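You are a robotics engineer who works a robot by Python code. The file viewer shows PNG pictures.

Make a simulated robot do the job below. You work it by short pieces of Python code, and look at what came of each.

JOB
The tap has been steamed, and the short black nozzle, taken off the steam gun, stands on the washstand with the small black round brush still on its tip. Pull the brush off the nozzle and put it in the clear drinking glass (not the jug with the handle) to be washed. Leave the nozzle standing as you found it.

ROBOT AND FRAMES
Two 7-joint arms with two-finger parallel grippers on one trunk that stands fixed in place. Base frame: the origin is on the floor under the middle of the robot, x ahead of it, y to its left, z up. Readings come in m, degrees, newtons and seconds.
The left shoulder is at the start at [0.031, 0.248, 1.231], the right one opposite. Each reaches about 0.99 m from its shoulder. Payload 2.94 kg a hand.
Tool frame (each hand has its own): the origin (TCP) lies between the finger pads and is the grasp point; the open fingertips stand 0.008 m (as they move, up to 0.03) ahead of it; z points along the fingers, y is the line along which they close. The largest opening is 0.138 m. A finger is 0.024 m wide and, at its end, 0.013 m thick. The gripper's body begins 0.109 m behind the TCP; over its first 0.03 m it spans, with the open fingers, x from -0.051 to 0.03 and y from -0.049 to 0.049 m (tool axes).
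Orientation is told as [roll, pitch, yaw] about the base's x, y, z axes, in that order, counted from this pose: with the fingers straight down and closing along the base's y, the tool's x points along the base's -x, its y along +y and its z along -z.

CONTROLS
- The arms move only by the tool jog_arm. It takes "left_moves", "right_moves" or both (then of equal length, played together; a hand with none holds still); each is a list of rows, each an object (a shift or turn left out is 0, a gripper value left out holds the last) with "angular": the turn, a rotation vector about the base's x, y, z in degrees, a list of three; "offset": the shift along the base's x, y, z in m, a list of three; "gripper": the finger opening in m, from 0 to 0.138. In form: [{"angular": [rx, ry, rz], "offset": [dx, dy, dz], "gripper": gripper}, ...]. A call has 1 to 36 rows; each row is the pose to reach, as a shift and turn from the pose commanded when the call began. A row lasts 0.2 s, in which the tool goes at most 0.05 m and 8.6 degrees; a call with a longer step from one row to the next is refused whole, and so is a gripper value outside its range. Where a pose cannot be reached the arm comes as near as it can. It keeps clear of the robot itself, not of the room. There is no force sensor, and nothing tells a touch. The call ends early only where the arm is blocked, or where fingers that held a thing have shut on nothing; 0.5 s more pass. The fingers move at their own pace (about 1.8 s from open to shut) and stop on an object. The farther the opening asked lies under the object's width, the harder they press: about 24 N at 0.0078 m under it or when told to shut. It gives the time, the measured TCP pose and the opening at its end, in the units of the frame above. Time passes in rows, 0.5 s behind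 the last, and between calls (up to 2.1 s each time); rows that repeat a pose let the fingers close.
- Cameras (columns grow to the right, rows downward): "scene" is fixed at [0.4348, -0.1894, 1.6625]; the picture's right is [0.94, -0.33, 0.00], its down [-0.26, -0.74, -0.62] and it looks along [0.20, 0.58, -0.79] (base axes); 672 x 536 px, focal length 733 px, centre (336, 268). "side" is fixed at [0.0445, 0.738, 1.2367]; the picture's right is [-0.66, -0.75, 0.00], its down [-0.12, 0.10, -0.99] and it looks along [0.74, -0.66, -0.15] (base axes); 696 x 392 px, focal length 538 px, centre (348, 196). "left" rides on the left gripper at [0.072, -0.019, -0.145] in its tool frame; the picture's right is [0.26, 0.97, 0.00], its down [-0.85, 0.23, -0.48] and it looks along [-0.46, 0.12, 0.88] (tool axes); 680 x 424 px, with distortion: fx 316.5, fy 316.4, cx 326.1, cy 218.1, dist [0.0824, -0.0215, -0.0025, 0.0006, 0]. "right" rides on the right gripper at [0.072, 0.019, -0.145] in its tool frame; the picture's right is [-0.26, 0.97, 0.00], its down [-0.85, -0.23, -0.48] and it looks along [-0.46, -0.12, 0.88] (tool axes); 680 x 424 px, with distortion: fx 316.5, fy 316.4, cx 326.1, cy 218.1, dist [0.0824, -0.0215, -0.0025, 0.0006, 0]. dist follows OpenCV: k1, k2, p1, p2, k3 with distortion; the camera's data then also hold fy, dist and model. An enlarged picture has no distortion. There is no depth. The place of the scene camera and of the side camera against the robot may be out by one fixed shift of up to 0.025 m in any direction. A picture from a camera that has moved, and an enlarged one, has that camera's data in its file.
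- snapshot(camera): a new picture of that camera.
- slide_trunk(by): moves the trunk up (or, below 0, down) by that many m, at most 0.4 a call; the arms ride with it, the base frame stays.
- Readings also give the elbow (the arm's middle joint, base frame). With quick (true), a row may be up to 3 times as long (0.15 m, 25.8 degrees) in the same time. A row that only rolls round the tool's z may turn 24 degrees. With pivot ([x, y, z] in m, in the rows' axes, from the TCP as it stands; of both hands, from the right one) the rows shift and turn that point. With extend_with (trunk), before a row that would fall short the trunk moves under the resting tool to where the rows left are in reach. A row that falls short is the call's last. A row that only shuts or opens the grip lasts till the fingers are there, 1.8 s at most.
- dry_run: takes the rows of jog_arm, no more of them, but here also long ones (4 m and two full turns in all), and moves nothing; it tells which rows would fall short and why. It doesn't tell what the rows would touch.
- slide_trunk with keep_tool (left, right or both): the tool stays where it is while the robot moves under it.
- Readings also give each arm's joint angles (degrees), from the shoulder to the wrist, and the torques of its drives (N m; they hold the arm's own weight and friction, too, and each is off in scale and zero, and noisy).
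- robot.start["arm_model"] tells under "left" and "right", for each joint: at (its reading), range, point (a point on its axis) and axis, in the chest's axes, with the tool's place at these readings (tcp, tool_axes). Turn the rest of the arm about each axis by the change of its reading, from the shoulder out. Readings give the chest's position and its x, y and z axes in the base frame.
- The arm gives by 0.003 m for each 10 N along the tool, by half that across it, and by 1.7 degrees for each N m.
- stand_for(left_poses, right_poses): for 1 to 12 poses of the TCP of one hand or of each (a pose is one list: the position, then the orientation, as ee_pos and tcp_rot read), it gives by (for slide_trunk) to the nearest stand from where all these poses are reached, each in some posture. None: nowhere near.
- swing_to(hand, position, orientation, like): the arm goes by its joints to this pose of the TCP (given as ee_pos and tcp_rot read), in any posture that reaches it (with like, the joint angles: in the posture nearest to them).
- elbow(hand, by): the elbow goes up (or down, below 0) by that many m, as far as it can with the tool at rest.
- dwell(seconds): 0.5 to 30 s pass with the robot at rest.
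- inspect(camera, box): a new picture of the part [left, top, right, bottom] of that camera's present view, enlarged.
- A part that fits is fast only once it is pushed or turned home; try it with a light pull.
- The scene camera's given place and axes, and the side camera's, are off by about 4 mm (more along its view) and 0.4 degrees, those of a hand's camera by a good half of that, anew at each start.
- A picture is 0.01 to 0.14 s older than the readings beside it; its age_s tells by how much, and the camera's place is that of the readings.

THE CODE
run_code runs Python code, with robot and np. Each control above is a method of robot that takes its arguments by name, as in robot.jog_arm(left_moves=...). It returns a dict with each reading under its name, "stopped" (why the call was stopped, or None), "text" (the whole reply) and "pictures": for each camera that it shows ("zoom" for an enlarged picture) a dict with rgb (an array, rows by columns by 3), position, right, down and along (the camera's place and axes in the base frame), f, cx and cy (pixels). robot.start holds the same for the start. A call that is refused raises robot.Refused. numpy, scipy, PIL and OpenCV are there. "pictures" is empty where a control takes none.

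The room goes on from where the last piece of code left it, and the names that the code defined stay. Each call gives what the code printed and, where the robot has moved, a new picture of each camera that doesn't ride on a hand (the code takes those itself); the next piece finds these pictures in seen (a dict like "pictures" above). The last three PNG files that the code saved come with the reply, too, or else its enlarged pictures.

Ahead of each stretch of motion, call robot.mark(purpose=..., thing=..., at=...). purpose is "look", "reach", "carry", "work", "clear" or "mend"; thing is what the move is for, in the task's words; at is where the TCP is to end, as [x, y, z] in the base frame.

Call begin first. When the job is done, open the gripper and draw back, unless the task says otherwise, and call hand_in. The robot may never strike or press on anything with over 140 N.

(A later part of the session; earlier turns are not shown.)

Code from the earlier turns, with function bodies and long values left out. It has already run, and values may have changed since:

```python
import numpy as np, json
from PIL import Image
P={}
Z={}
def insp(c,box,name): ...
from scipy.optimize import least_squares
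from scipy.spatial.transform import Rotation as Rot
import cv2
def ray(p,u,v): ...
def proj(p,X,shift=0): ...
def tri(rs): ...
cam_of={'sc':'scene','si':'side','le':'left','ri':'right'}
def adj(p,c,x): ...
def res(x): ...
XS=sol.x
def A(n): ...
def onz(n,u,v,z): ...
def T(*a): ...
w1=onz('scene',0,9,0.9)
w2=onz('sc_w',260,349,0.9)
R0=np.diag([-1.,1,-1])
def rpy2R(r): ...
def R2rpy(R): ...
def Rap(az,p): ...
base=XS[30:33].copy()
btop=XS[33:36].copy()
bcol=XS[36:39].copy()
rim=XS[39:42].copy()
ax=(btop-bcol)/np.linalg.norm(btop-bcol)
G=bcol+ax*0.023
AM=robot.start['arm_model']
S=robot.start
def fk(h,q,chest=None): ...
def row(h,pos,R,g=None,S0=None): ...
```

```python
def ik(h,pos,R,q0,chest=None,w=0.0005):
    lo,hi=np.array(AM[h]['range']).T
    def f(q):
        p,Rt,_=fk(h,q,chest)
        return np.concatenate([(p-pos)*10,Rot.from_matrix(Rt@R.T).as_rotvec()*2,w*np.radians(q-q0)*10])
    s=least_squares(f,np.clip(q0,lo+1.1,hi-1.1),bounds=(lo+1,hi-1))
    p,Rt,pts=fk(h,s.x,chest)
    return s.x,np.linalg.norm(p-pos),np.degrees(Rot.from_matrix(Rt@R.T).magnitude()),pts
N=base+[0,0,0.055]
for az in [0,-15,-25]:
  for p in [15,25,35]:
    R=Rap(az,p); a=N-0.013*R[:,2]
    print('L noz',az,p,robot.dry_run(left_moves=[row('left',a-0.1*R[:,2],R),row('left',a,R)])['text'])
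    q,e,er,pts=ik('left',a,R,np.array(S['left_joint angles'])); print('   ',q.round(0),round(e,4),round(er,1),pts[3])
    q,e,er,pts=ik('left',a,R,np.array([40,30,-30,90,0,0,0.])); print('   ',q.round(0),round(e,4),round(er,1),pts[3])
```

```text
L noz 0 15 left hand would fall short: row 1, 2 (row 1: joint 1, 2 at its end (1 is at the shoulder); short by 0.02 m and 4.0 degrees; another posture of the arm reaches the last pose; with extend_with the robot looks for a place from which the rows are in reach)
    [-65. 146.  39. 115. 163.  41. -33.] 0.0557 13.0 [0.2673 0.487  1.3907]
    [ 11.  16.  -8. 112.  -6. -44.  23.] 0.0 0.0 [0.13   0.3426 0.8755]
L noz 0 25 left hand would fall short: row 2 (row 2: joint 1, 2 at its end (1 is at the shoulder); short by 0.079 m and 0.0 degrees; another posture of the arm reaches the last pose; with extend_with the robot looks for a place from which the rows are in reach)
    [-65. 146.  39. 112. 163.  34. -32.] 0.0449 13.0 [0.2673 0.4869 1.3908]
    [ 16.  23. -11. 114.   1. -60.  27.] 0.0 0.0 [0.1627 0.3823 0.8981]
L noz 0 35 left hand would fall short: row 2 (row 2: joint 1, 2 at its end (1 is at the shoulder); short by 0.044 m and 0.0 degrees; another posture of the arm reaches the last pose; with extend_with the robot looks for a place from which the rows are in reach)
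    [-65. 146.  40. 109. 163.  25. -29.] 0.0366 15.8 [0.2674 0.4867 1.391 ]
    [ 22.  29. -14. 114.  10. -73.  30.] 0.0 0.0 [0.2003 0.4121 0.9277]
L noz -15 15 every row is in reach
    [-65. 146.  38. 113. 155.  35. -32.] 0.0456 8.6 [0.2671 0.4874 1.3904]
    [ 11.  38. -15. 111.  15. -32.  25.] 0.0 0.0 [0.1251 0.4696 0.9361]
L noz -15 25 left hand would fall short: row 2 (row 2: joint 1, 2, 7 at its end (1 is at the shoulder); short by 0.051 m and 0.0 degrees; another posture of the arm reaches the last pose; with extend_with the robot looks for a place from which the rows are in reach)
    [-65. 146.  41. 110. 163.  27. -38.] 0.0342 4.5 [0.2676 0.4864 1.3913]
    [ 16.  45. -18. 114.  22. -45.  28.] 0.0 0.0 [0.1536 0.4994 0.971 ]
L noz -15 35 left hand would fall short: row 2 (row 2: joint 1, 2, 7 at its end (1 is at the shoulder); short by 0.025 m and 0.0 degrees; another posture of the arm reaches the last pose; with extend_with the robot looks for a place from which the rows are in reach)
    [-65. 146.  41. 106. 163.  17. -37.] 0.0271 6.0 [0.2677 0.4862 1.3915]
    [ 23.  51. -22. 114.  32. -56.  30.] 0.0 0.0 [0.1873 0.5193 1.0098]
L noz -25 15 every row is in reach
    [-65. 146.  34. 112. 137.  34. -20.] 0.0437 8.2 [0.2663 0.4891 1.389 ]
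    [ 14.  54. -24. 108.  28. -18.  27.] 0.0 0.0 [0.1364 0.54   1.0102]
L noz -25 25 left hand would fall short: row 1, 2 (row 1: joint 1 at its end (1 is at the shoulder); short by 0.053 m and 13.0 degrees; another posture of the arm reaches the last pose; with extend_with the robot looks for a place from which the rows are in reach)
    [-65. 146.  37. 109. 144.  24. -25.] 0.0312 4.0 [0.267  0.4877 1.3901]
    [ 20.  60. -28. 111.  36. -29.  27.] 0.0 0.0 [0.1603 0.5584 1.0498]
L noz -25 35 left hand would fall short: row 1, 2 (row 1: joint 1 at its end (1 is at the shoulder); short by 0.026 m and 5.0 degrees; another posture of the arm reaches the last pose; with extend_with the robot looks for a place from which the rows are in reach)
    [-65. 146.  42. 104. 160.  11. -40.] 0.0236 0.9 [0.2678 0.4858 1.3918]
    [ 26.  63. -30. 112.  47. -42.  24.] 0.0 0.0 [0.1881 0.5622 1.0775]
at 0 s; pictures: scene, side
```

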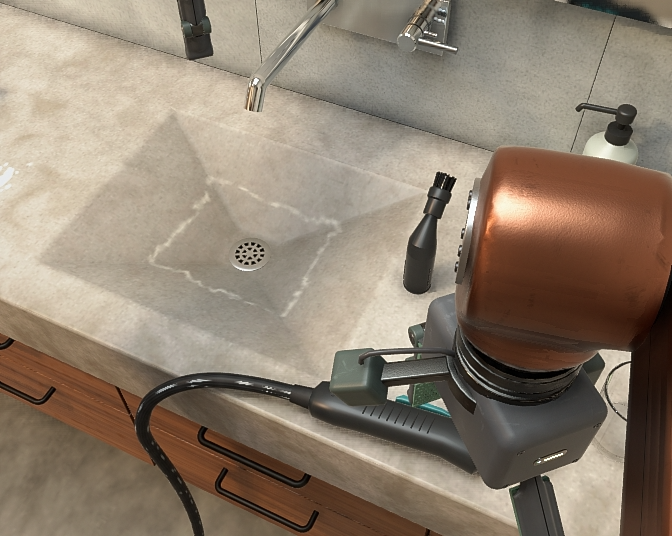

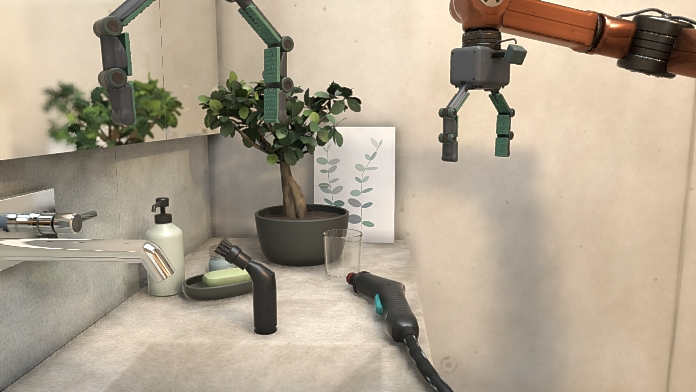

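```python
nv=np.array([.7071,.7071,0]); tv=np.array([.7071,-.7071,0])
def seg(a,b,n=12): return np.linspace(np.array(a,float),np.array(b,float),n)
spout=np.vstack([seg([.5619,.5253,1.0615],[.5747,.5372,1.0915],4),seg([.5747,.5372,1.0915],[.726,.688,1.0915],20)])
def hand_pts(h,pos,R,w=0.138):
    # spheres (x,y,z,r) in tool frame
    dz=np.sqrt(0.075**2-(w/2-0.016)**2)-0.053
    s=[]
    for sg in (1,-1):
        for z in np.linspace(-0.07,0,8):
            for x in (-.005,.005): s.append([x,sg*(w/2+.008),z+dz,.009])
        for z in (-.03,-.07):
            for x in (-.008,.008): s.append([x,sg*(w/2+.011),z+dz,.011])
        for f in np.linspace(0,1,6): s.append([0,sg*((w/2+.011)*(1-f)+.027*f),(-.07+dz)*(1-f)-.123*f,.014])
    for x in (-.02,0,.02):
        for y in np.linspace(-.039,.039,5):
            for z in np.linspace(-.119,-.18,4): s.append([x,y,z,.012])
    for y in (-.02,0,.02):
        for z in (-.12,-.14,-.16): s.append([-.04,y,z,.012])
    s.append([.078,(-.021 if h=='left' else .021),-.156,.026]); s.append([.05,0,-.18,.02])
    s.append([0,0,-.205,.042]); s.append([0,0,-.257,.062])
    s=np.array(s); return s[:,:3]@R.T+pos,s[:,3]
def clear(a,ra,b,rb):
    D=np.linalg.norm(a[:,None]-b[None],axis=2)-np.reshape(ra,(-1,1))-np.reshape(rb,(1,-1)); return D.min()
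RL=Rap(-25,22); N=base+[0,0,0.057]; gL=N-0.016*RL[:,2]
q0=np.array(S['left_joint angles'])
for back,up in [(0.08,0.02),(0.07,0.08)]:
  pre=gL-back*RL[:,2]+[0,0,up]
  for seed in ([20,70,-28,111,50,-29,27.],[20,90,-20,111,70,-40,10.]):
    q,e,er,pts=ik('left',pre,RL,np.array(seed)); print('pre',pre,q.round(0),e,pts[3])
    qg,e,er,pts=ik('left',gL,RL,q); print(' grasp',qg.round(0),e,pts[3])
    for f in np.linspace(0,1,9):
        p,R,pts=fk('left',q0+(q-q0)*f); a,ra=hand_pts('left',p,R)
        print('   ',p,R2rpy(R).round(0),'spout',round(clear(a,ra,spout,0.013),3),'fore',round(clear(seg(pts[3],pts[5]),0.06,spout,.013),3),'low',round((a[:,2]-ra).min(),3))
for p in (25,30,35):
  for flip in (0,180):
    RR=Rap(45.7,p)@Rot.from_euler('z',flip,degrees=True).as_matrix(); gR=G-0.018*RR[:,2]
    a,ra=hand_pts('left',gL,RL,.032); b,rb=hand_pts('right',gR,RR,.06)
    b2,rb2=hand_pts('right',gR-.05*RR[:,2],RR,.06)
    qq=np.array(S['right_joint angles']); qq[6]=0 if flip else qq[6]
    q,e,er,pts=ik('right',gR,RR,qq); q2,e2,er2,_=ik('right',gR+ax*.035,RR,q)
    print(p,flip,round(clear(a,ra,b,rb),3),round(clear(a,ra,b2,rb2),3),q.round(0),q2.round(0),round(e2,4),pts[3])
```

```text
pre [0.6283 0.3512 1.0128] [  5.  68. -15. 123.  38. -27.  29.] 5.847868684462627e-07 [0.0853 0.5924 1.0835]
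 grasp [ 17.  58. -24. 111.  36. -27.  24.] 4.4070626896381544e-07 [0.1488 0.5509 1.0313]
    [0.4976 0.5014 1.2295] [ 0.  0. -0.] spout 0.139 fore 0.331 low 1.22
    [0.5074 0.5679 1.1952] [ 3. -8.  3.] spout 0.103 fore 0.3 low 1.182
    [0.5177 0.6156 1.1549] [  4. -15.   4.] spout 0.052 fore 0.265 low 1.139
    [0.5318 0.6395 1.1108] [  5. -23.   3.] spout 0.021 fore 0.227 low 1.093
    [0.5518 0.6361 1.0672] [  5. -30.   0.] spout 0.007 fore 0.186 low 1.049
    [0.5765 0.6036 1.0295] [  5. -38.  -4.] spout -0.015 fore 0.145 low 1.012
    [0.6021 0.5423 1.0041] [  3. -47. -10.] spout 0.016 fore 0.11 low 0.988
    [0.6221 0.4558 0.9971] [  1. -57. -17.] spout -0.015 fore 0.093 low 0.983
    [0.6283 0.3512 1.0128] [ -0. -68. -25.] spout 0.059 fore 0.1 low 0.973
pre [0.6283 0.3512 1.0128] [  4.  62.  -9. 124.  44. -33.  20.] 8.604343470378264e-07 [0.0827 0.5764 1.0498]
 grasp [ 15.  52. -19. 112.  40. -32.  15.] 4.0875939832223415e-07 [0.1451 0.5331 1.0049]
    [0.4976 0.5014 1.2295] [ 0.  0. -0.] spout 0.139 fore 0.331 low 1.22
    [0.5037 0.5646 1.1936] [ 2. -7.  2.] spout 0.106 fore 0.299 low 1.182
    [0.5112 0.6084 1.1505] [  3. -14.   3.] spout 0.057 fore 0.265 low 1.137
    [0.5234 0.6289 1.1034] [  3. -21.   2.] spout 0.025 fore 0.227 low 1.089
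    [0.542  0.623  1.0575] [  2. -29.  -1.] spout 0.004 fore 0.186 low 1.043
    [0.5664 0.5898 1.0192] [  2. -36.  -6.] spout 0.001 fore 0.145 low 1.005
    [0.5931 0.5304 0.9951] [  1. -46. -11.] spout 0.017 fore 0.111 low 0.982
    [0.6162 0.4485 0.9915] [ -0. -56. -17.] spout -0.008 fore 0.094 low 0.978
    [0.6283 0.3512 1.0128] [ -0. -68. -25.] spout 0.059 fore 0.1 low 0.973
pre [0.6367 0.3473 1.069 ] [  9.  74. -13. 125.  43. -30.  32.] 6.106237817524236e-07 [0.1023 0.6037 1.1211]
 grasp [ 17.  58. -25. 111.  35. -27.  25.] 4.955535366068762e-07 [0.1491 0.5521 1.0333]
    [0.4976 0.5014 1.2295] [ 0.  0. -0.] spout 0.139 fore 0.331 low 1.22
    [0.508  0.5605 1.2013] [ 3. -8.  3.] spout 0.11 fore 0.305 low 1.188
    [0.5202 0.6022 1.1684] [  5. -16.   4.] spout 0.063 fore 0.275 low 1.152
    [0.5369 0.6221 1.133 ] [  5. -23.   3.] spout 0.024 fore 0.241 low 1.115
    [0.5592 0.617  1.0987] [  5. -31.  -0.] spout -0.013 fore 0.203 low 1.081
    [0.5857 0.5853 1.0701] [  5. -39.  -4.] spout 0.0 fore 0.164 low 1.053
    [0.612  0.5272 1.0527] [  3. -47. -10.] spout 0.006 fore 0.13 low 1.037
    [0.6316 0.4458 1.0512] [  1. -57. -17.] spout -0.014 fore 0.111 low 1.037
    [0.6367 0.3473 1.069 ] [ -0. -68. -25.] spout 0.069 fore 0.118 low 1.029
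pre [0.6367 0.3473 1.069 ] [  9.  68.  -8. 126.  47. -36.  24.] 8.268476917946526e-07 [0.1028 0.5908 1.0855]
 grasp [ 16.  53. -20. 112.  39. -31.  17.] 4.6883423041064537e-07 [0.1457 0.5369 1.0101]
    [0.4976 0.5014 1.2295] [ 0.  0. -0.] spout 0.139 fore 0.331 low 1.22
    [0.5044 0.5582 1.1999] [ 2. -7.  2.] spout 0.113 fore 0.305 low 1.188
    [0.5138 0.597  1.1645] [  3. -15.   3.] spout 0.067 fore 0.275 low 1.15
    [0.5286 0.6141 1.1262] [  3. -22.   1.] spout 0.028 fore 0.24 low 1.111
    [0.5499 0.6071 1.0896] [  3. -29.  -1.] spout -0.004 fore 0.202 low 1.075
    [0.5762 0.5749 1.0602] [  2. -37.  -6.] spout 0.005 fore 0.163 low 1.046
    [0.6038 0.5182 1.0438] [  1. -46. -11.] spout 0.008 fore 0.129 low 1.03
    [0.6264 0.4403 1.0457] [ -0. -56. -17.] spout -0.013 fore 0.111 low 1.032
    [0.6367 0.3473 1.069 ] [ -0. -68. -25.] spout 0.069 fore 0.118 low 1.029
25 0 0.019 0.032 [  91.    6.  -77.   51. -129.   24. -138.] [  92.    1.  -74.   39. -116.   22. -155.] 0.0 [ 0.4236 -0.1408  1.2135]
25 180 0.019 0.032 [  83.    4.  -62.   51. -135.   30.   30.] [  86.   -1.  -59.   39. -126.   27.   18.] 0.0 [ 0.4173 -0.1469  1.1652]
30 0 0.022 0.035 [  94.    5.  -79.   46. -115.   26. -149.] [  93.   -1.  -73.   34. -106.   27. -166.] 0.0 [ 0.4212 -0.1297  1.2243]
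30 180 0.022 0.035 [  88.    4.  -69.   47. -122.   31.   26.] [  90.   -2.  -64.   34. -114.   30.   12.] 0.0 [ 0.4196 -0.1342  1.1963]
35 0 0.024 0.038 [  94.    3.  -77.   41. -106.   31. -160.] [  98.   -3.  -82.   28.  -90.   29. -171.] 0.0017 [ 0.417  -0.1167  1.2261]
35 180 0.024 0.038 [  92.    3.  -72.   41. -110.   33.   19.] [  94.   -4.  -66.   27. -103.   33.    5.] 0.0 [ 0.4167 -0.1183  1.2155]
at 0 s; pictures: none, as the robot has not moved
```

```python
from scipy.spatial.transform import Slerp
def ik_el(h,pos,R,q0,ez):
    lo,hi=np.array(AM[h]['range']).T
    def f(q):
        p,Rt,pts=fk(h,q)
        return np.concatenate([(p-pos)*10,Rot.from_matrix(Rt@R.T).as_rotvec()*2,[(pts[3,2]-ez)*.3]])
    s=least_squares(f,np.clip(q0,lo+1.1,hi-1.1),bounds=(lo+1,hi-1))
    return s.x,fk(h,s.x)
q=q0.copy(); p0,Rs,_=fk('left',q0)
for ez in np.arange(1.46,1.28,-.02):
    q,(p,R,pts)=ik_el('left',p0,Rs,q,ez); print(round(ez,2),q.round(0),pts[3],np.linalg.norm(p-p0).round(4))
def bez(Pts,u):
    Pts=[np.array(p,float) for p in Pts]
    while len(Pts)>1: Pts=[a*(1-u)+b*u for a,b in zip(Pts[:-1],Pts[1:])]
    return Pts[0]
def sm(u): u=np.clip(u,0,1); return u*u*(3-2*u)
def ease(u): return 0.5*u+0.5*sm(u)
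def path(ctrl,Ra,Rb,n,rend=1.0):
    sl=Slerp([0,1],Rot.from_matrix([Ra,Rb]))
    return [(bez(ctrl,ease(i/n)),sl(ease(min(1,i/n/rend))).as_matrix()) for i in range(1,n+1)]
preL=gL-0.08*RL[:,2]
pl=path([S['left_ee_pos'],[0.55,0.39,1.2],preL-0.04*RL[:,2]+[0,0,.03],preL],rpy2R(S['left_tcp_rot']),RL,16)
r=robot.dry_run(left_moves=[row('left',p,R) for p,R in pl]+[row('left',gL,RL)]); print({k:v for k,v in r.items() if k!='pictures'})
for ez in (1.466,1.38,1.34):
    q=q0.copy()
    for e in np.linspace(1.466,ez,6): q,_=ik_el('left',p0,Rs,q,e)
    print('elbow',ez)
    for p,R in pl+[(gL,RL)]:
        q,e,er,pts=ik('left',p,R,q); a,ra=hand_pts('left',p,R)
        print('  ',p,q.round(0),round(e,3),pts[3].round(2),round(clear(a,ra,spout,0.013),3))
```

```text
1.46 [-26. 131.  39.  91. 127. -91.  18.] [0.1418 0.5249 1.46  ] 0.0
1.44 [-34. 128.  51.  92. 123. -95.  21.] [0.1449 0.5388 1.44  ] 0.0
1.42 [-46. 126.  66.  92. 119. -99.  23.] [0.1492 0.55   1.42  ] 0.0
1.4 [ -60.  124.   84.   92.  115. -102.   25.] [0.1548 0.5587 1.4   ] 0.0
1.38 [ -65.  124.   90.   92.  114. -103.   26.] [0.1567 0.5609 1.3939] 0.0
1.36 [ -65.  124.   90.   92.  114. -103.   26.] [0.1567 0.5609 1.3939] 0.0
1.34 [ -65.  124.   90.   92.  114. -103.   26.] [0.1567 0.5609 1.3939] 0.0
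1.32 [ -65.  124.   90.   92.  114. -103.   26.] [0.1567 0.5609 1.3939] 0.0
1.3 [ -65.  124.   90.   92.  114. -103.   26.] [0.1567 0.5609 1.3939] 0.0
{'stopped': None, 'text': 'left hand would fall short: row 12, 13, 14, 15, 16, 17 (row 12: joint 1 at its end (1 is at the shoulder); short by 0.008 m and 2.0 degrees; another posture of the arm reaches the last pose; with extend_with the robot looks for a place from which the rows are in reach)', 'left hand would fall short': 'row 12, 13, 14, 15, 16, 17 (row 12: joint 1 at its end (1 is at the shoulder); short by 0.008 m and 2.0 degrees; another posture of the arm reaches the last pose; with extend_with the robot looks for a place from which the rows are in reach)'}
elbow 1.466
   [0.5043 0.4909 1.2258] [-24. 131.  37.  94. 128. -87.  19.] 0.0 [0.14 0.52 1.46] 0.13
   [0.5115 0.4764 1.2195] [-23. 130.  37.  97. 127. -84.  21.] 0.0 [0.13 0.53 1.46] 0.118
   [0.5198 0.4606 1.2101] [-22. 128.  37. 102. 124. -79.  22.] 0.0 [0.13 0.54 1.45] 0.104
   [0.5291 0.4446 1.1972] [-22. 126.  37. 106. 121. -73.  25.] 0.0 [0.12 0.54 1.44] 0.088
   [0.539 0.429 1.181] [-22. 124.  37. 111. 117. -67.  27.] 0.0 [0.12 0.55 1.43] 0.073
   [0.5493 0.4146 1.1617] [-24. 122.  36. 116. 112. -59.  29.] 0.0 [0.11 0.56 1.42] 0.059
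   [0.5598 0.4017 1.14  ] [-26. 120.  34. 120. 104. -51.  32.] 0.0 [0.11 0.57 1.41] 0.05
   [0.5701 0.3906 1.1169] [-29. 119.  32. 124.  95. -41.  37.] 0.0 [0.11 0.57 1.4 ] 0.051
   [0.5801 0.3812 1.0936] [-34. 119.  30. 126.  82. -32.  44.] 0.0 [0.11 0.58 1.39] 0.048
   [0.5896 0.3735 1.0711] [-44. 119.  31. 126.  61. -22.  56.] 0.0 [0.12 0.58 1.38] 0.048
   [0.5984 0.3673 1.0505] [-63. 119.  42. 122.  32. -14.  77.] 0.0 [0.13 0.58 1.36] 0.043
   [0.6065 0.3624 1.0326] [-65. 123.  40. 106. -58.  -1. 167.] 0.001 [0.15 0.57 1.37] 0.043
   [0.6135 0.3584 1.0178] [-65. 127.  36. 106. -62. -11. 171.] 0.003 [0.17 0.56 1.37] 0.048
   [0.6196 0.3554 1.0064] [-65. 131.  31. 106. -62. -20. 171.] 0.005 [0.19 0.55 1.38] 0.055
   [0.6245 0.353  0.9982] [-65. 134.  27. 106. -61. -28. 171.] 0.008 [0.21 0.54 1.38] 0.061
   [0.6283 0.3512 0.9928] [-65. 137.  24. 106. -61. -33. 171.] 0.01 [0.22 0.53 1.38] 0.066
   [0.6955 0.3199 0.9628] [-65. 146.  26. 100. -52. -27. 171.] 0.039 [0.26 0.49 1.39] 0.058
elbow 1.38
   [0.5043 0.4909 1.2258] [ -65.  124.   90.   94.  113. -100.   26.] 0.0 [0.15 0.56 1.39] 0.13
   [0.5115 0.4764 1.2195] [-65. 123.  89.  97. 113. -96.  28.] 0.0 [0.15 0.57 1.39] 0.118
   [0.5198 0.4606 1.2101] [-65. 121.  89. 101. 112. -90.  29.] 0.0 [0.14 0.57 1.39] 0.104
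   [0.5291 0.4446 1.1972] [-65. 120.  87. 106. 110. -84.  30.] 0.0 [0.13 0.57 1.39] 0.088
   [0.539 0.429 1.181] [-65. 119.  84. 110. 107. -76.  31.] 0.0 [0.13 0.58 1.38] 0.073
   [0.5493 0.4146 1.1617] [-65. 117.  81. 115. 103. -67.  32.] 0.0 [0.12 0.58 1.38] 0.059
   [0.5598 0.4017 1.14  ] [-65. 116.  76. 119.  98. -58.  34.] 0.0 [0.11 0.58 1.37] 0.05
   [0.5701 0.3906 1.1169] [-65. 116.  70. 123.  90. -48.  37.] 0.0 [0.11 0.59 1.37] 0.051
   [0.5801 0.3812 1.0936] [-65. 116.  63. 125.  79. -37.  42.] 0.0 [0.11 0.59 1.37] 0.048
   [0.5896 0.3735 1.0711] [-65. 117.  54. 126.  63. -26.  52.] 0.0 [0.11 0.59 1.36] 0.048
   [0.5984 0.3673 1.0505] [-65. 119.  44. 122.  33. -15.  76.] 0.0 [0.13 0.59 1.36] 0.043
   [0.6065 0.3624 1.0326] [-65. 123.  40. 106. -58.  -1. 167.] 0.001 [0.15 0.57 1.37] 0.043
   [0.6135 0.3584 1.0178] [-65. 127.  36. 106. -62. -11. 171.] 0.003 [0.17 0.56 1.37] 0.048
   [0.6196 0.3554 1.0064] [-65. 131.  31. 106. -62. -20. 171.] 0.005 [0.19 0.55 1.38] 0.055
   [0.6245 0.353  0.9982] [-65. 134.  27. 106. -61. -28. 171.] 0.008 [0.21 0.54 1.38] 0.061
   [0.6283 0.3512 0.9928] [-65. 137.  24. 106. -61. -33. 171.] 0.01 [0.22 0.53 1.38] 0.066
   [0.6955 0.3199 0.9628] [-65. 146.  26. 100. -52. -27. 171.] 0.039 [0.26 0.49 1.39] 0.058
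elbow 1.34
   [0.5043 0.4909 1.2258] [ -65.  124.   90.   94.  113. -100.   26.] 0.0 [0.15 0.56 1.39] 0.13
   [0.5115 0.4764 1.2195] [-65. 123.  89.  97. 113. -96.  28.] 0.0 [0.15 0.57 1.39] 0.118
   [0.5198 0.4606 1.2101] [-65. 121.  89. 101. 112. -90.  29.] 0.0 [0.14 0.57 1.39] 0.104
   [0.5291 0.4446 1.1972] [-65. 120.  87. 106. 110. -84.  30.] 0.0 [0.13 0.57 1.39] 0.088
   [0.539 0.429 1.181] [-65. 119.  84. 110. 107. -76.  31.] 0.0 [0.13 0.58 1.38] 0.073
   [0.5493 0.4146 1.1617] [-65. 117.  81. 115. 103. -67.  32.] 0.0 [0.12 0.58 1.38] 0.059
   [0.5598 0.4017 1.14  ] [-65. 116.  76. 119.  98. -58.  34.] 0.0 [0.11 0.58 1.37] 0.05
   [0.5701 0.3906 1.1169] [-65. 116.  70. 123.  90. -48.  37.] 0.0 [0.11 0.59 1.37] 0.051
   [0.5801 0.3812 1.0936] [-65. 116.  63. 125.  79. -37.  42.] 0.0 [0.11 0.59 1.37] 0.048
   [0.5896 0.3735 1.0711] [-65. 117.  54. 126.  63. -26.  52.] 0.0 [0.11 0.59 1.36] 0.048
   [0.5984 0.3673 1.0505] [-65. 119.  44. 122.  33. -15.  76.] 0.0 [0.13 0.59 1.36] 0.043
   [0.6065 0.3624 1.0326] [-65. 123.  40. 106. -58.  -1. 167.] 0.001 [0.15 0.57 1.37] 0.043
   [0.6135 0.3584 1.0178] [-65. 127.  36. 106. -62. -11. 171.] 0.003 [0.17 0.56 1.37] 0.048
   [0.6196 0.3554 1.0064] [-65. 131.  31. 106. -62. -20. 171.] 0.005 [0.19 0.55 1.38] 0.055
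   [0.6245 0.353  0.9982] [-65. 134.  27. 106. -61. -28. 171.] 0.008 [0.21 0.54 1.38] 0.061
   [0.6283 0.3512 0.9928] [-65. 137.  24. 106. -61. -33. 171.] 0.01 [0.22 0.53 1.38] 0.066
   [0.6955 0.3199 0.9628] [-65. 146.  26. 100. -52. -27. 171.] 0.039 [0.26 0.49 1.39] 0.058
at 0 s; pictures: scene, side
```

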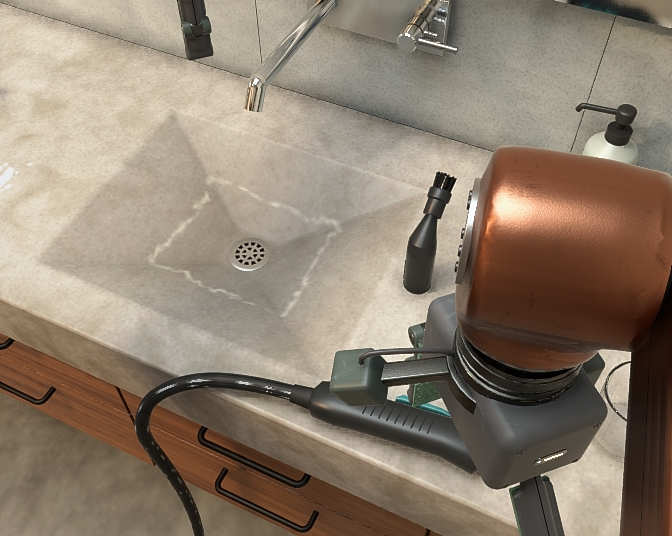

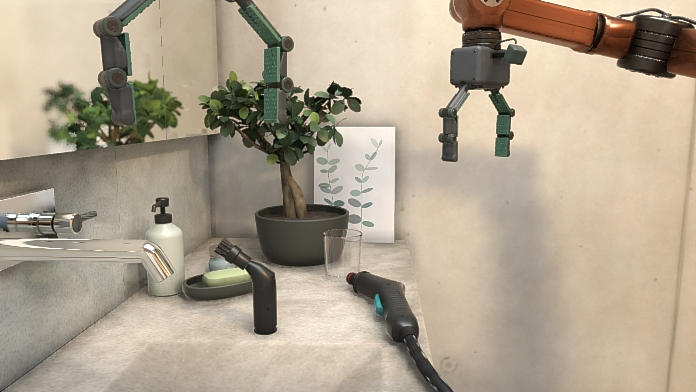

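```python
import itertools
def simL(pl,ws,verbose=False):
    q=q0.copy(); mc=1; me=0; mstep=0
    for (p,R),w in zip(pl,ws):
        qn,e,er,pts=ik('left',p,R,q); mstep=max(mstep,abs(qn-q).max()); q=qn
        a,ra=hand_pts('left',p,R,w); c=clear(a,ra,spout,0.013); mc=min(mc,c); me=max(me,e)
        if verbose: print('  ',p,R2rpy(R).round(0),q.round(0),round(e,3),pts[3].round(2),round(c,3))
    return q,me,mc,mstep,pts[3]
for az in (-20,-25):
  RL=Rap(az,22); gL=N-0.016*RL[:,2]; preL=gL-0.08*RL[:,2]
  for c1 in ([0.50,0.42,1.15],[0.46,0.43,1.15],[0.43,0.43,1.14]):
    for b in (0.08,0.13):
      for rend in (1,0.75):
        pl=path([S['left_ee_pos'],c1,preL-b*RL[:,2],preL],rpy2R(S['left_tcp_rot']),RL,16,rend)+[(gL+(preL-gL)*f,RL) for f in (.66,.33,0)]
        ws=np.interp(np.arange(len(pl)),[0,7],[.13,.075])
        q,me,mc,ms,el=simL(pl,ws)
        r=robot.dry_run(left_moves=[row('left',p,R) for p,R in pl])
        print(az,c1,b,rend,q.round(0),round(me,3),round(mc,3),round(ms),el.round(2),r['text'][:90])
```

```text
-20 [0.5, 0.42, 1.15] 0.08 1 [-65. 146.  26. 101. -49. -28. 171.] 0.038 0.053 39 [0.26 0.49 1.39] left hand would fall short: row 16, 17, 18, 19 (row 16: joint 1, 7 at its end (1 is at the
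-20 [0.5, 0.42, 1.15] 0.08 0.75 [ 15.  52. -22. 113.  26. -33.  29.] 0.0 0.053 14 [0.15 0.53 1.  ] every row is in reach
-20 [0.5, 0.42, 1.15] 0.13 1 [-65. 146.  26. 101. -49. -28. 171.] 0.038 0.057 38 [0.26 0.49 1.39] every row is in reach
-20 [0.5, 0.42, 1.15] 0.13 0.75 [ 15.  49. -18. 113.  29. -36.  24.] 0.0 0.056 12 [0.14 0.52 0.99] every row is in reach
-20 [0.46, 0.43, 1.15] 0.08 1 [-65. 146.  26. 101. -49. -28. 171.] 0.038 0.056 38 [0.26 0.49 1.39] every row is in reach
-20 [0.46, 0.43, 1.15] 0.08 0.75 [ 15.  49. -19. 113.  29. -36.  24.] 0.0 0.056 13 [0.14 0.52 0.99] every row is in reach
-20 [0.46, 0.43, 1.15] 0.13 1 [ 16.  55. -25. 112.  24. -31.  34.] 0.0 0.061 13 [0.15 0.54 1.02] every row is in reach
-20 [0.46, 0.43, 1.15] 0.13 0.75 [ 14.  46. -16. 113.  30. -38.  19.] 0.0 0.062 11 [0.14 0.51 0.97] every row is in reach
-20 [0.43, 0.43, 1.14] 0.08 1 [ 17.  56. -26. 112.  23. -30.  36.] 0.0 0.06 20 [0.15 0.54 1.02] every row is in reach
-20 [0.43, 0.43, 1.14] 0.08 0.75 [ 14.  47. -17. 113.  30. -37.  21.] 0.0 0.06 12 [0.14 0.51 0.98] every row is in reach
-20 [0.43, 0.43, 1.14] 0.13 1 [ 16.  53. -23. 112.  25. -33.  31.] 0.0 0.066 11 [0.15 0.53 1.01] every row is in reach
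-20 [0.43, 0.43, 1.14] 0.13 0.75 [ 14.  44. -14. 113.  31. -40.  17.] 0.0 0.066 11 [0.14 0.5  0.97] every row is in reach
-25 [0.5, 0.42, 1.15] 0.08 1 [-65. 146.  26. 100. -52. -27. 171.] 0.039 0.049 89 [0.26 0.49 1.39] every row is in reach
-25 [0.5, 0.42, 1.15] 0.08 0.75 [ 16.  54. -20. 112.  39. -31.  18.] 0.0 0.049 11 [0.15 0.54 1.01] every row is in reach
-25 [0.5, 0.42, 1.15] 0.13 1 [ 18.  59. -27. 111.  34. -26.  27.] 0.0 0.051 17 [0.15 0.56 1.04] every row is in reach
-25 [0.5, 0.42, 1.15] 0.13 0.75 [ 15.  51. -17. 112.  41. -34.  13.] 0.0 0.051 10 [0.14 0.53 1.  ] every row is in reach
-25 [0.46, 0.43, 1.15] 0.08 1 [-65. 146.  26. 100. -52. -27. 171.] 0.039 0.051 89 [0.26 0.49 1.39] every row is in reach
-25 [0.46, 0.43, 1.15] 0.08 0.75 [ 15.  51. -17. 112.  41. -34.  13.] 0.0 0.051 10 [0.14 0.53 1.  ] every row is in reach
-25 [0.46, 0.43, 1.15] 0.13 1 [ 17.  57. -23. 111.  37. -28.  22.] 0.0 0.054 11 [0.15 0.55 1.03] every row is in reach
-25 [0.46, 0.43, 1.15] 0.13 0.75 [ 14.  48. -14. 112.  42. -37.   9.] 0.0 0.053 9 [0.14 0.51 0.98] every row is in reach
-25 [0.43, 0.43, 1.14] 0.08 1 [ 17.  58. -25. 111.  35. -27.  25.] 0.0 0.055 17 [0.15 0.55 1.03] every row is in reach
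-25 [0.43, 0.43, 1.14] 0.08 0.75 [ 15.  49. -15. 112.  42. -36.  11.] 0.0 0.055 10 [0.14 0.52 0.99] every row is in reach
-25 [0.43, 0.43, 1.14] 0.13 1 [ 16.  55. -21. 111.  38. -30.  19.] 0.0 0.058 9 [0.15 0.54 1.02] every row is in reach
-25 [0.43, 0.43, 1.14] 0.13 0.75 [ 14.  46. -12. 112.  43. -39.   7.] 0.0 0.055 9 [0.14 0.51 0.97] every row is in reach
at 0 s; pictures: scene, side
```

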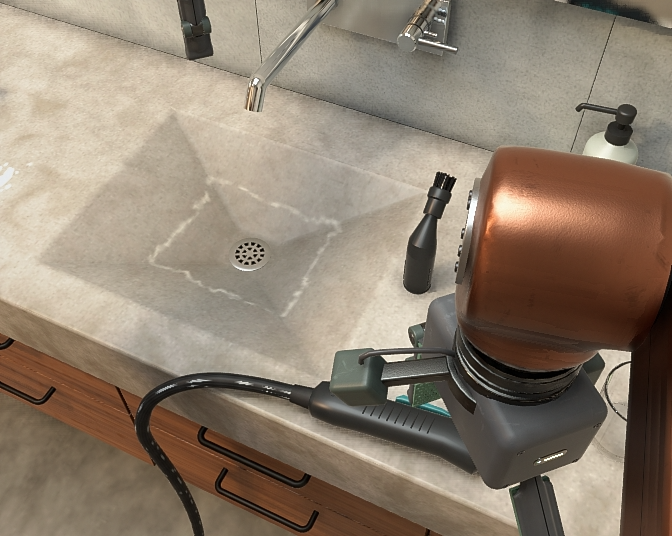

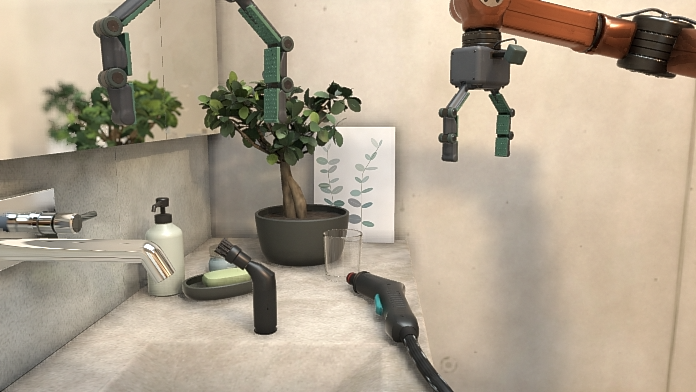

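```python
def axis6(h,q,chest=None):
    q2=np.array(q,float).copy(); _,Ra,_=fk(h,q2,chest); q2[5]+=1; _,Rb,_=fk(h,q2,chest)
    v=Rot.from_matrix(Rb@Ra.T).as_rotvec(); return v/np.linalg.norm(v)
RL=Rap(-23,22); gL=N-0.016*RL[:,2]; preL=gL-0.08*RL[:,2]
RR=Rap(45.7,30); gR=G-0.017*RR[:,2]; preR=gR-0.075*RR[:,2]
n=17
pl=path([S['left_ee_pos'],[0.48,0.42,1.15],preL-0.10*RL[:,2],preL],rpy2R(S['left_tcp_rot']),RL,n,0.82)
pr=path([S['right_ee_pos'],preR-0.12*RR[:,2],preR],rpy2R(S['right_tcp_rot']),RR,n,1)
wl=np.interp(np.arange(n),[0,8],[.13,.07]); wr=np.interp(np.arange(n),[0,10],[.13,.055])
q=q0.copy(); qr=np.array(S['right_joint angles'])
ext_l=[(gL,RL)]*3; ext_r=[(preR,RR),(gR,RR),(gR+ax*.035,RR)]
for (p,R),(p2,R2),w,w2 in zip(pl+ext_l,pr+ext_r,list(wl)+[.07,.032,.032],list(wr)+[.055,.055,.024]):
    q,e,er,pts=ik('left',p,R,q); qr,e2,_,ptr=ik('right',p2,R2,qr)
    a,ra=hand_pts('left',p,R,w); b,rb=hand_pts('right',p2,R2,w2); a6=axis6('left',q)
    plate=seg(pts[4],pts[5])-0.055*a6
    print(p.round(3),q.round(0),'sp',round(clear(a,ra,spout,.013),3),'plate',round(clear(plate,.05,spout,.013),3),a6.round(1),'hands',round(clear(a,ra,b,rb),3),'low',round((a[:,2]-ra).min(),3),qr.round(0))
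LM=[row('left',p,R,w) for (p,R),w in zip(pl,wl)]; RM=[row('right',p,R,w) for (p,R),w in zip(pr,wr)]
print(robot.dry_run(left_moves=LM+[row('left',p,R,w) for (p,R),w in zip(ext_l,[.07,.032,.032])],right_moves=RM+[row('right',p,R,w) for (p,R),w in zip(ext_r,[.055,.055,.024])])['text'])
def steps(M):
    o=np.array([[0,0,0]]+[m['offset'] for m in M]); r=Rot.from_rotvec([[0,0,0]]+[m['angular'] for m in M],degrees=True)
    return np.linalg.norm(np.diff(o,axis=0),axis=1).max().round(4),np.degrees((r[1:]*r[:-1].inv()).magnitude()).max().round(2)
print(steps(LM),steps(RM))
```

```text
[0.497 0.495 1.221] [-22. 129.  35.  96. 127. -87.  19.] sp 0.126 plate 0.331 [-0.3 -0.9 -0. ] hands 0.344 low 1.207 [ 102.   40.  -70.   74.  -79.   99. -124.]
[0.496 0.484 1.21 ] [-19. 125.  35. 102. 123. -84.  22.] sp 0.111 plate 0.322 [-0.4 -0.9 -0. ] hands 0.322 low 1.192 [ 102.   38.  -70.   75.  -81.   96. -124.]
[0.495 0.473 1.197] [-17. 120.  35. 109. 118. -81.  25.] sp 0.095 plate 0.312 [-0.5 -0.9 -0.1] hands 0.298 low 1.175 [ 102.   36.  -70.   75.  -83.   93. -124.]
[0.496 0.461 1.181] [-16. 114.  36. 115. 112. -77.  28.] sp 0.08 plate 0.299 [-0.5 -0.8 -0.1] hands 0.271 low 1.157 [ 103.   34.  -70.   75.  -85.   90. -124.]
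[0.499 0.449 1.164] [-16. 108.  36. 121. 106. -74.  31.] sp 0.067 plate 0.284 [-0.6 -0.8 -0.1] hands 0.243 low 1.137 [ 103.   32.  -70.   75.  -88.   86. -125.]
[0.504 0.436 1.145] [-17. 103.  36. 127.  98. -68.  32.] sp 0.059 plate 0.268 [-0.6 -0.8 -0.2] hands 0.214 low 1.117 [ 103.   30.  -70.   76.  -91.   83. -125.]
[0.51  0.425 1.125] [-19.  98.  33. 132.  90. -62.  33.] sp 0.056 plate 0.249 [-0.6 -0.7 -0.3] hands 0.186 low 1.096 [ 103.   28.  -70.   76.  -94.   78. -126.]
[0.519 0.413 1.105] [-20.  95.  29. 135.  80. -54.  35.] sp 0.055 plate 0.229 [-0.6 -0.7 -0.3] hands 0.16 low 1.076 [ 102.   26.  -71.   76.  -98.   74. -127.]
[0.529 0.403 1.086] [-19.  91.  21. 137.  69. -47.  36.] sp 0.061 plate 0.208 [-0.6 -0.7 -0.4] hands 0.135 low 1.057 [ 102.   25.  -71.   76. -102.   69. -128.]
[0.541 0.393 1.067] [-15.  86.  12. 137.  58. -42.  37.] sp 0.062 plate 0.188 [-0.6 -0.7 -0.4] hands 0.113 low 1.04 [ 101.   23.  -72.   75. -106.   65. -128.]
[0.554 0.384 1.05 ] [-11.  80.   5. 135.  50. -39.  35.] sp 0.063 plate 0.167 [-0.6 -0.7 -0.5] hands 0.095 low 1.025 [ 100.   22.  -73.   75. -109.   60. -129.]
[0.568 0.376 1.035] [ -8.  74.  -0. 133.  44. -36.  32.] sp 0.065 plate 0.148 [-0.5 -0.7 -0.5] hands 0.079 low 1.011 [  99.   21.  -73.   74. -113.   55. -130.]
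[0.582 0.369 1.022] [ -5.  69.  -4. 131.  40. -32.  29.] sp 0.07 plate 0.13 [-0.5 -0.7 -0.4] hands 0.068 low 0.99 [  98.   20.  -74.   74. -117.   51. -131.]
[0.595 0.362 1.011] [ -3.  65.  -7. 128.  37. -30.  27.] sp 0.074 plate 0.112 [-0.5 -0.8 -0.4] hands 0.062 low 0.971 [  97.   19.  -75.   73. -120.   47. -131.]
[0.607 0.357 1.003] [ -1.  63.  -9. 126.  36. -30.  26.] sp 0.073 plate 0.099 [-0.5 -0.8 -0.4] hands 0.059 low 0.963 [  96.   18.  -75.   72. -123.   43. -132.]
[0.618 0.352 0.997] [  2.  62. -11. 125.  36. -31.  26.] sp 0.074 plate 0.088 [-0.5 -0.8 -0.4] hands 0.056 low 0.957 [  95.   17.  -75.   71. -126.   39. -133.]
[0.627 0.348 0.993] [  4.  61. -13. 123.  35. -31.  26.] sp 0.074 plate 0.079 [-0.5 -0.8 -0.4] hands 0.052 low 0.953 [  94.   17.  -76.   70. -128.   37. -133.]
[0.695 0.319 0.963] [ 15.  53. -21. 112.  34. -32.  22.] sp 0.067 plate 0.029 [-0.5 -0.8 -0.4] hands 0.038 low 0.923 [  94.   17.  -76.   70. -128.   37. -133.]
[0.695 0.319 0.963] [ 15.  53. -21. 112.  34. -32.  22.] sp 0.067 plate 0.029 [-0.5 -0.8 -0.4] hands 0.023 low 0.923 [  91.    5.  -74.   46. -118.   28. -152.]
[0.695 0.319 0.963] [ 15.  53. -21. 112.  34. -32.  22.] sp 0.067 plate 0.029 [-0.5 -0.8 -0.4] hands 0.048 low 0.923 [  92.   -2.  -69.   33. -109.   28. -167.]
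every row is in reach
(np.float64(0.0246), np.float64(6.38)) (np.float64(0.0285), np.float64(5.45))
at 0 s; pictures: scene, side
```

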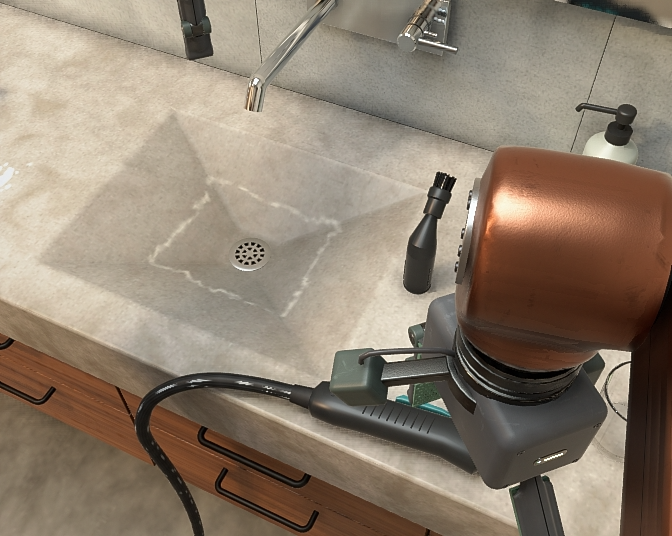

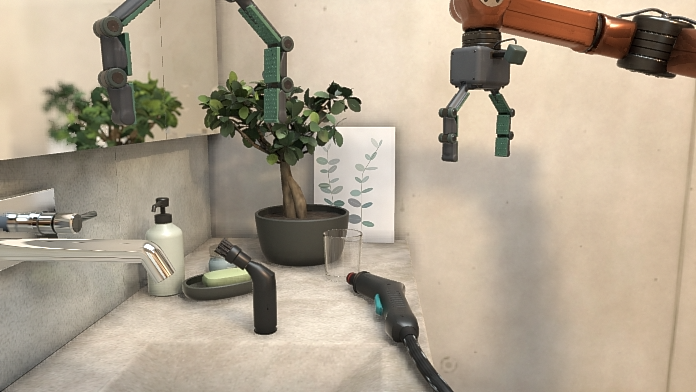

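```python
robot.mark(purpose="reach",thing="the short black nozzle (left hand) and the brush on its tip (right hand)",at=[float(x) for x in gL])
r=robot.jog_arm(left_moves=LM,right_moves=RM); C=r
print(r['text'])
def snap(c,name,scale=2):
    p=robot.snapshot(camera=c)['pictures'][c]; Z[name]=p
    im=Image.fromarray(p['rgb']); im.resize((im.width*scale,im.height*scale),Image.LANCZOS).save(name+'.png'); return p
snap('left','le_1'); snap('right','ri_1')
```

```text
time: 4.0
left_ee_pos: [0.6273, 0.3463, 0.9937]
left_tcp_rot: [0.3, -67.7, -23.2]
left_width: 0.0695
left_joint angles: [4.1, 63.5, -14.7, 123.3, 33.2, -29.6, 29.6]
left_joint torques: [6.76, 17.87, 6.56, 4.5, -1.36, 1.87, 0.15]
left_elbow: [0.08, 0.5768, 1.0551]
right_ee_pos: [0.684, 0.2899, 1.0644]
right_tcp_rot: [-0.3, -60.0, 46.1]
right_width: 0.0547
right_joint angles: [94.0, 17.0, -76.0, 70.1, -127.7, 36.4, -133.4]
right_joint torques: [23.33, 4.94, 9.88, 2.04, 0.23, -1.85, 0.06]
right_elbow: [0.4386, -0.2005, 1.2502]
left joints allow a turn about the tool's z of: [340.0, -310.0]
right joints allow a turn about the tool's z of: [360.0, -140.0]
trunk travel left (down, up): [-0.4, 0.334]
chest position: [0.0205, 0.0006, 1.229]
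chest axes: [[0.9984, 0.0, -0.0566], [0.0, 1.0, -0.0004], [0.0566, 0.0004, 0.9984]]
at 4 s; pictures: scene, side, le_1.png, ri_1.png
```

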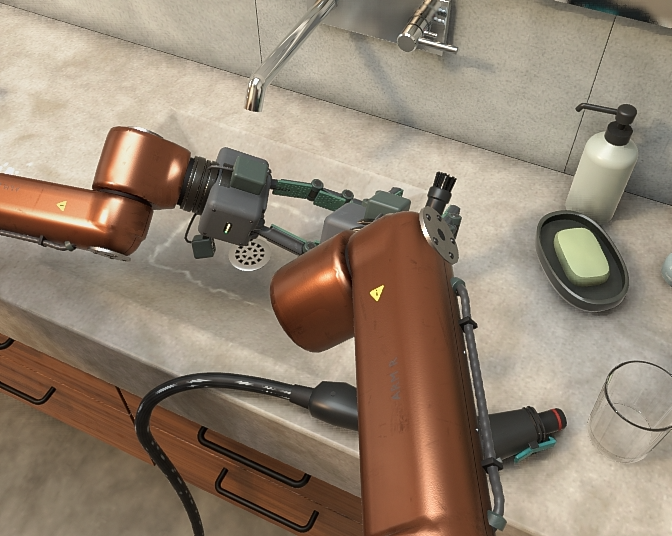

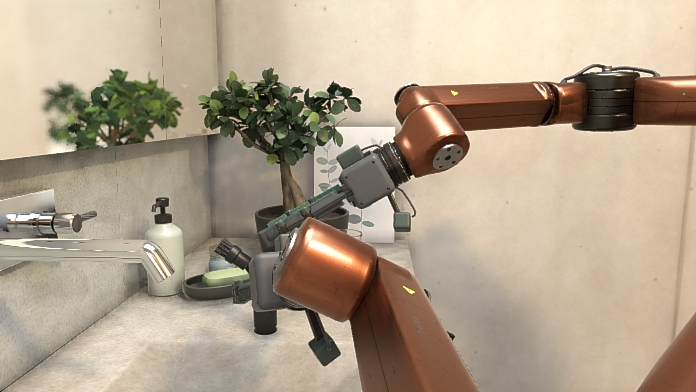

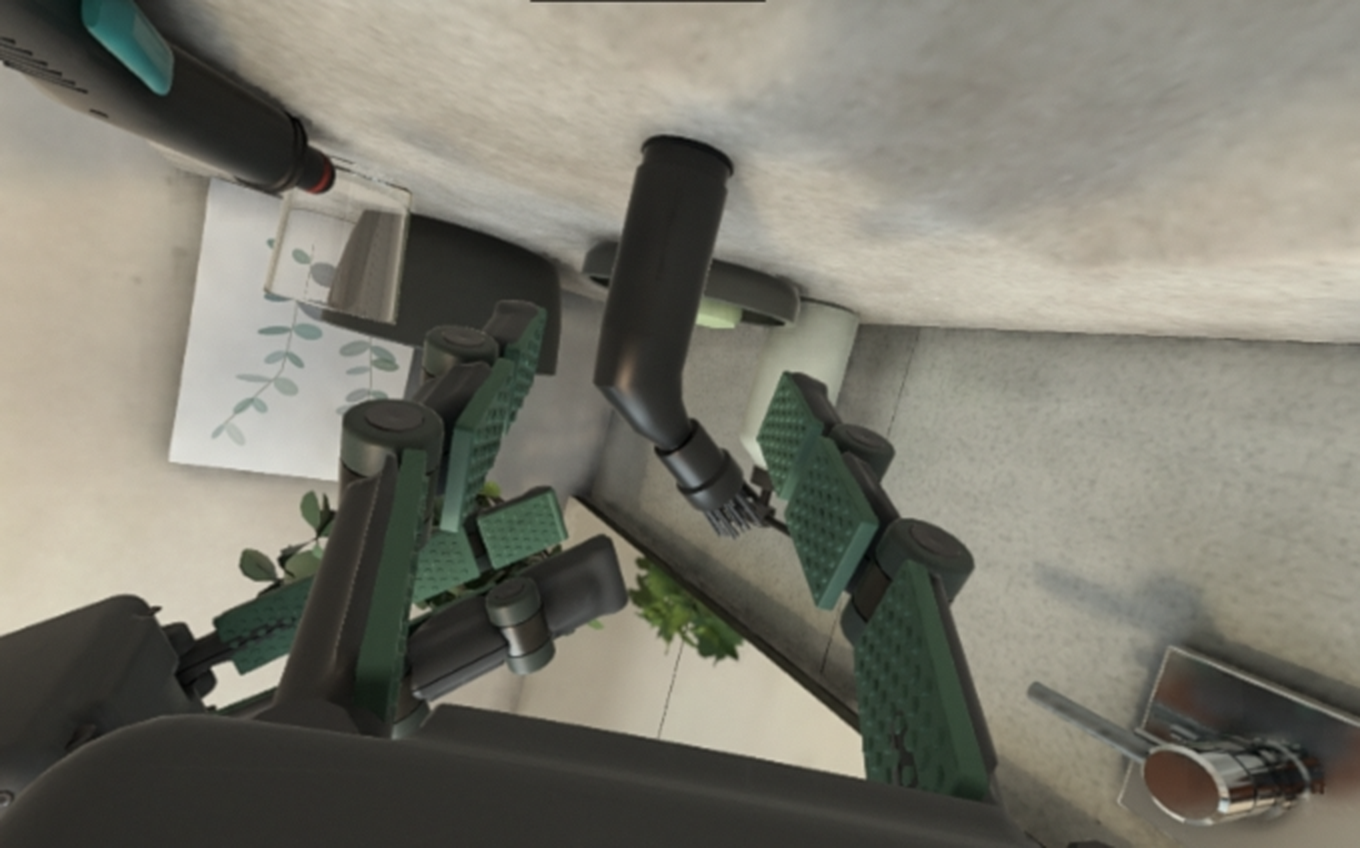

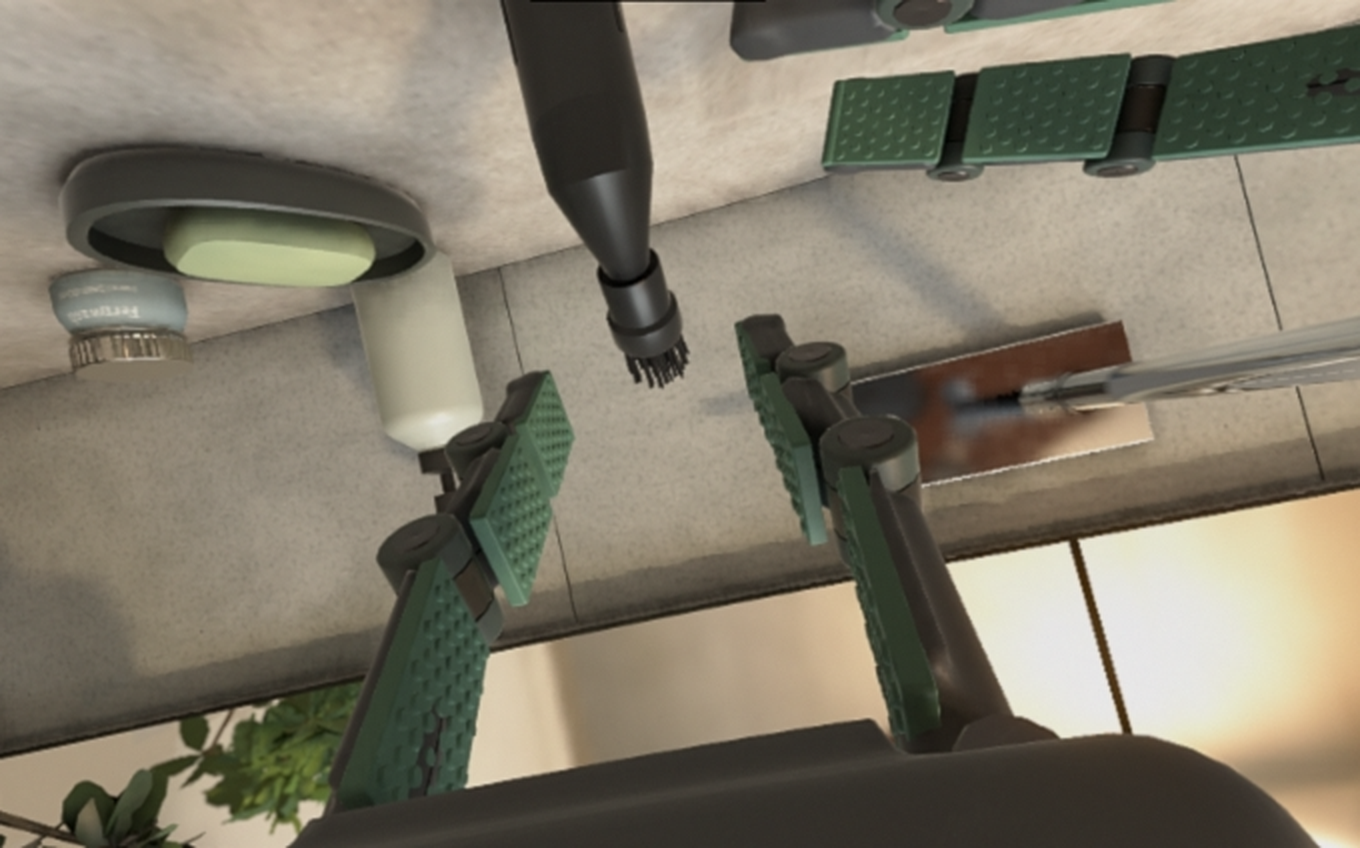

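```python
def circ(c,a,r,n=48):
    a=np.array(a)/np.linalg.norm(a); u=np.cross(a,tv); u/=np.linalg.norm(u); v=np.cross(a,u)
    th=np.linspace(0,2*np.pi,n); return np.array(c)+r*(np.outer(np.cos(th),u)+np.outer(np.sin(th),v))
def model(base,bcol,ax):
    z=np.array([0,0,1.])
    return [circ(base,z,.0175),circ(base+z*.04,z,.017),circ(base+z*.07,z,.017),circ(bcol,ax,.0102),circ(bcol+ax*.02,ax,.0125),circ(bcol+ax*.031,ax,.0125),np.array([bcol-ax*.03,bcol+ax*.05])]
def pads(h,C,tip=0.03):
    R=rpy2R(C[h+'_tcp_rot']); p=np.array(C[h+'_ee_pos']); w=C[h+'_width']/2
    return [np.array([[.012,s*w,tip],[-.012,s*w,tip],[-.012,s*w,tip-.033],[.012,s*w,tip-.033],[.012,s*w,tip]])@R.T+p for s in (1,-1)]
def overlay(name,curves,sc=2,cam=None):
    p=cam or Z[name]; im=cv2.resize(np.ascontiguousarray((255*(Z[name]['rgb']/255.)**0.7).astype(np.uint8)),None,fx=sc,fy=sc,interpolation=cv2.INTER_CUBIC)
    for c in curves:
        uv=proj(p,c)*sc
        cv2.polylines(im,[np.round(uv*8).astype(np.int32)],False,(255,0,0),1,cv2.LINE_AA,3)
    Image.fromarray(im).save(name+'.png')
insp('left',[220,55,460,285],'le_2'); insp('right',[220,0,440,240],'ri_2')
cur=model(base,bcol,ax)+pads('left',C)+pads('right',C)
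overlay('le_2',cur); overlay('ri_2',cur)
```

```text
le_2 (423, 680, 3) {'position': array([0.4702, 0.3929, 0.9821]), 'right': array([ 0.2877,  0.9269, -0.241 ]), 'down': array([-0.0199,  0.2574,  0.9661]), 'along': array([ 0.9575, -0.2732,  0.0925]), 'f': 592.3, 'cx': 314.9, 'cy': 298.3, 'age_s': 0.043}
ri_2 (423, 680, 3) {'position': array([0.5562, 0.1886, 1.0756]), 'right': array([-0.6025,  0.7659,  0.2246]), 'down': array([ 0.1699, -0.1519,  0.9737]), 'along': array([ 0.7798,  0.6248, -0.0386]), 'f': 577.8, 'cx': 333.1, 'cy': 383.2, 'age_s': 0.022}
at 4 s; pictures: le_2.png, ri_2.png
```

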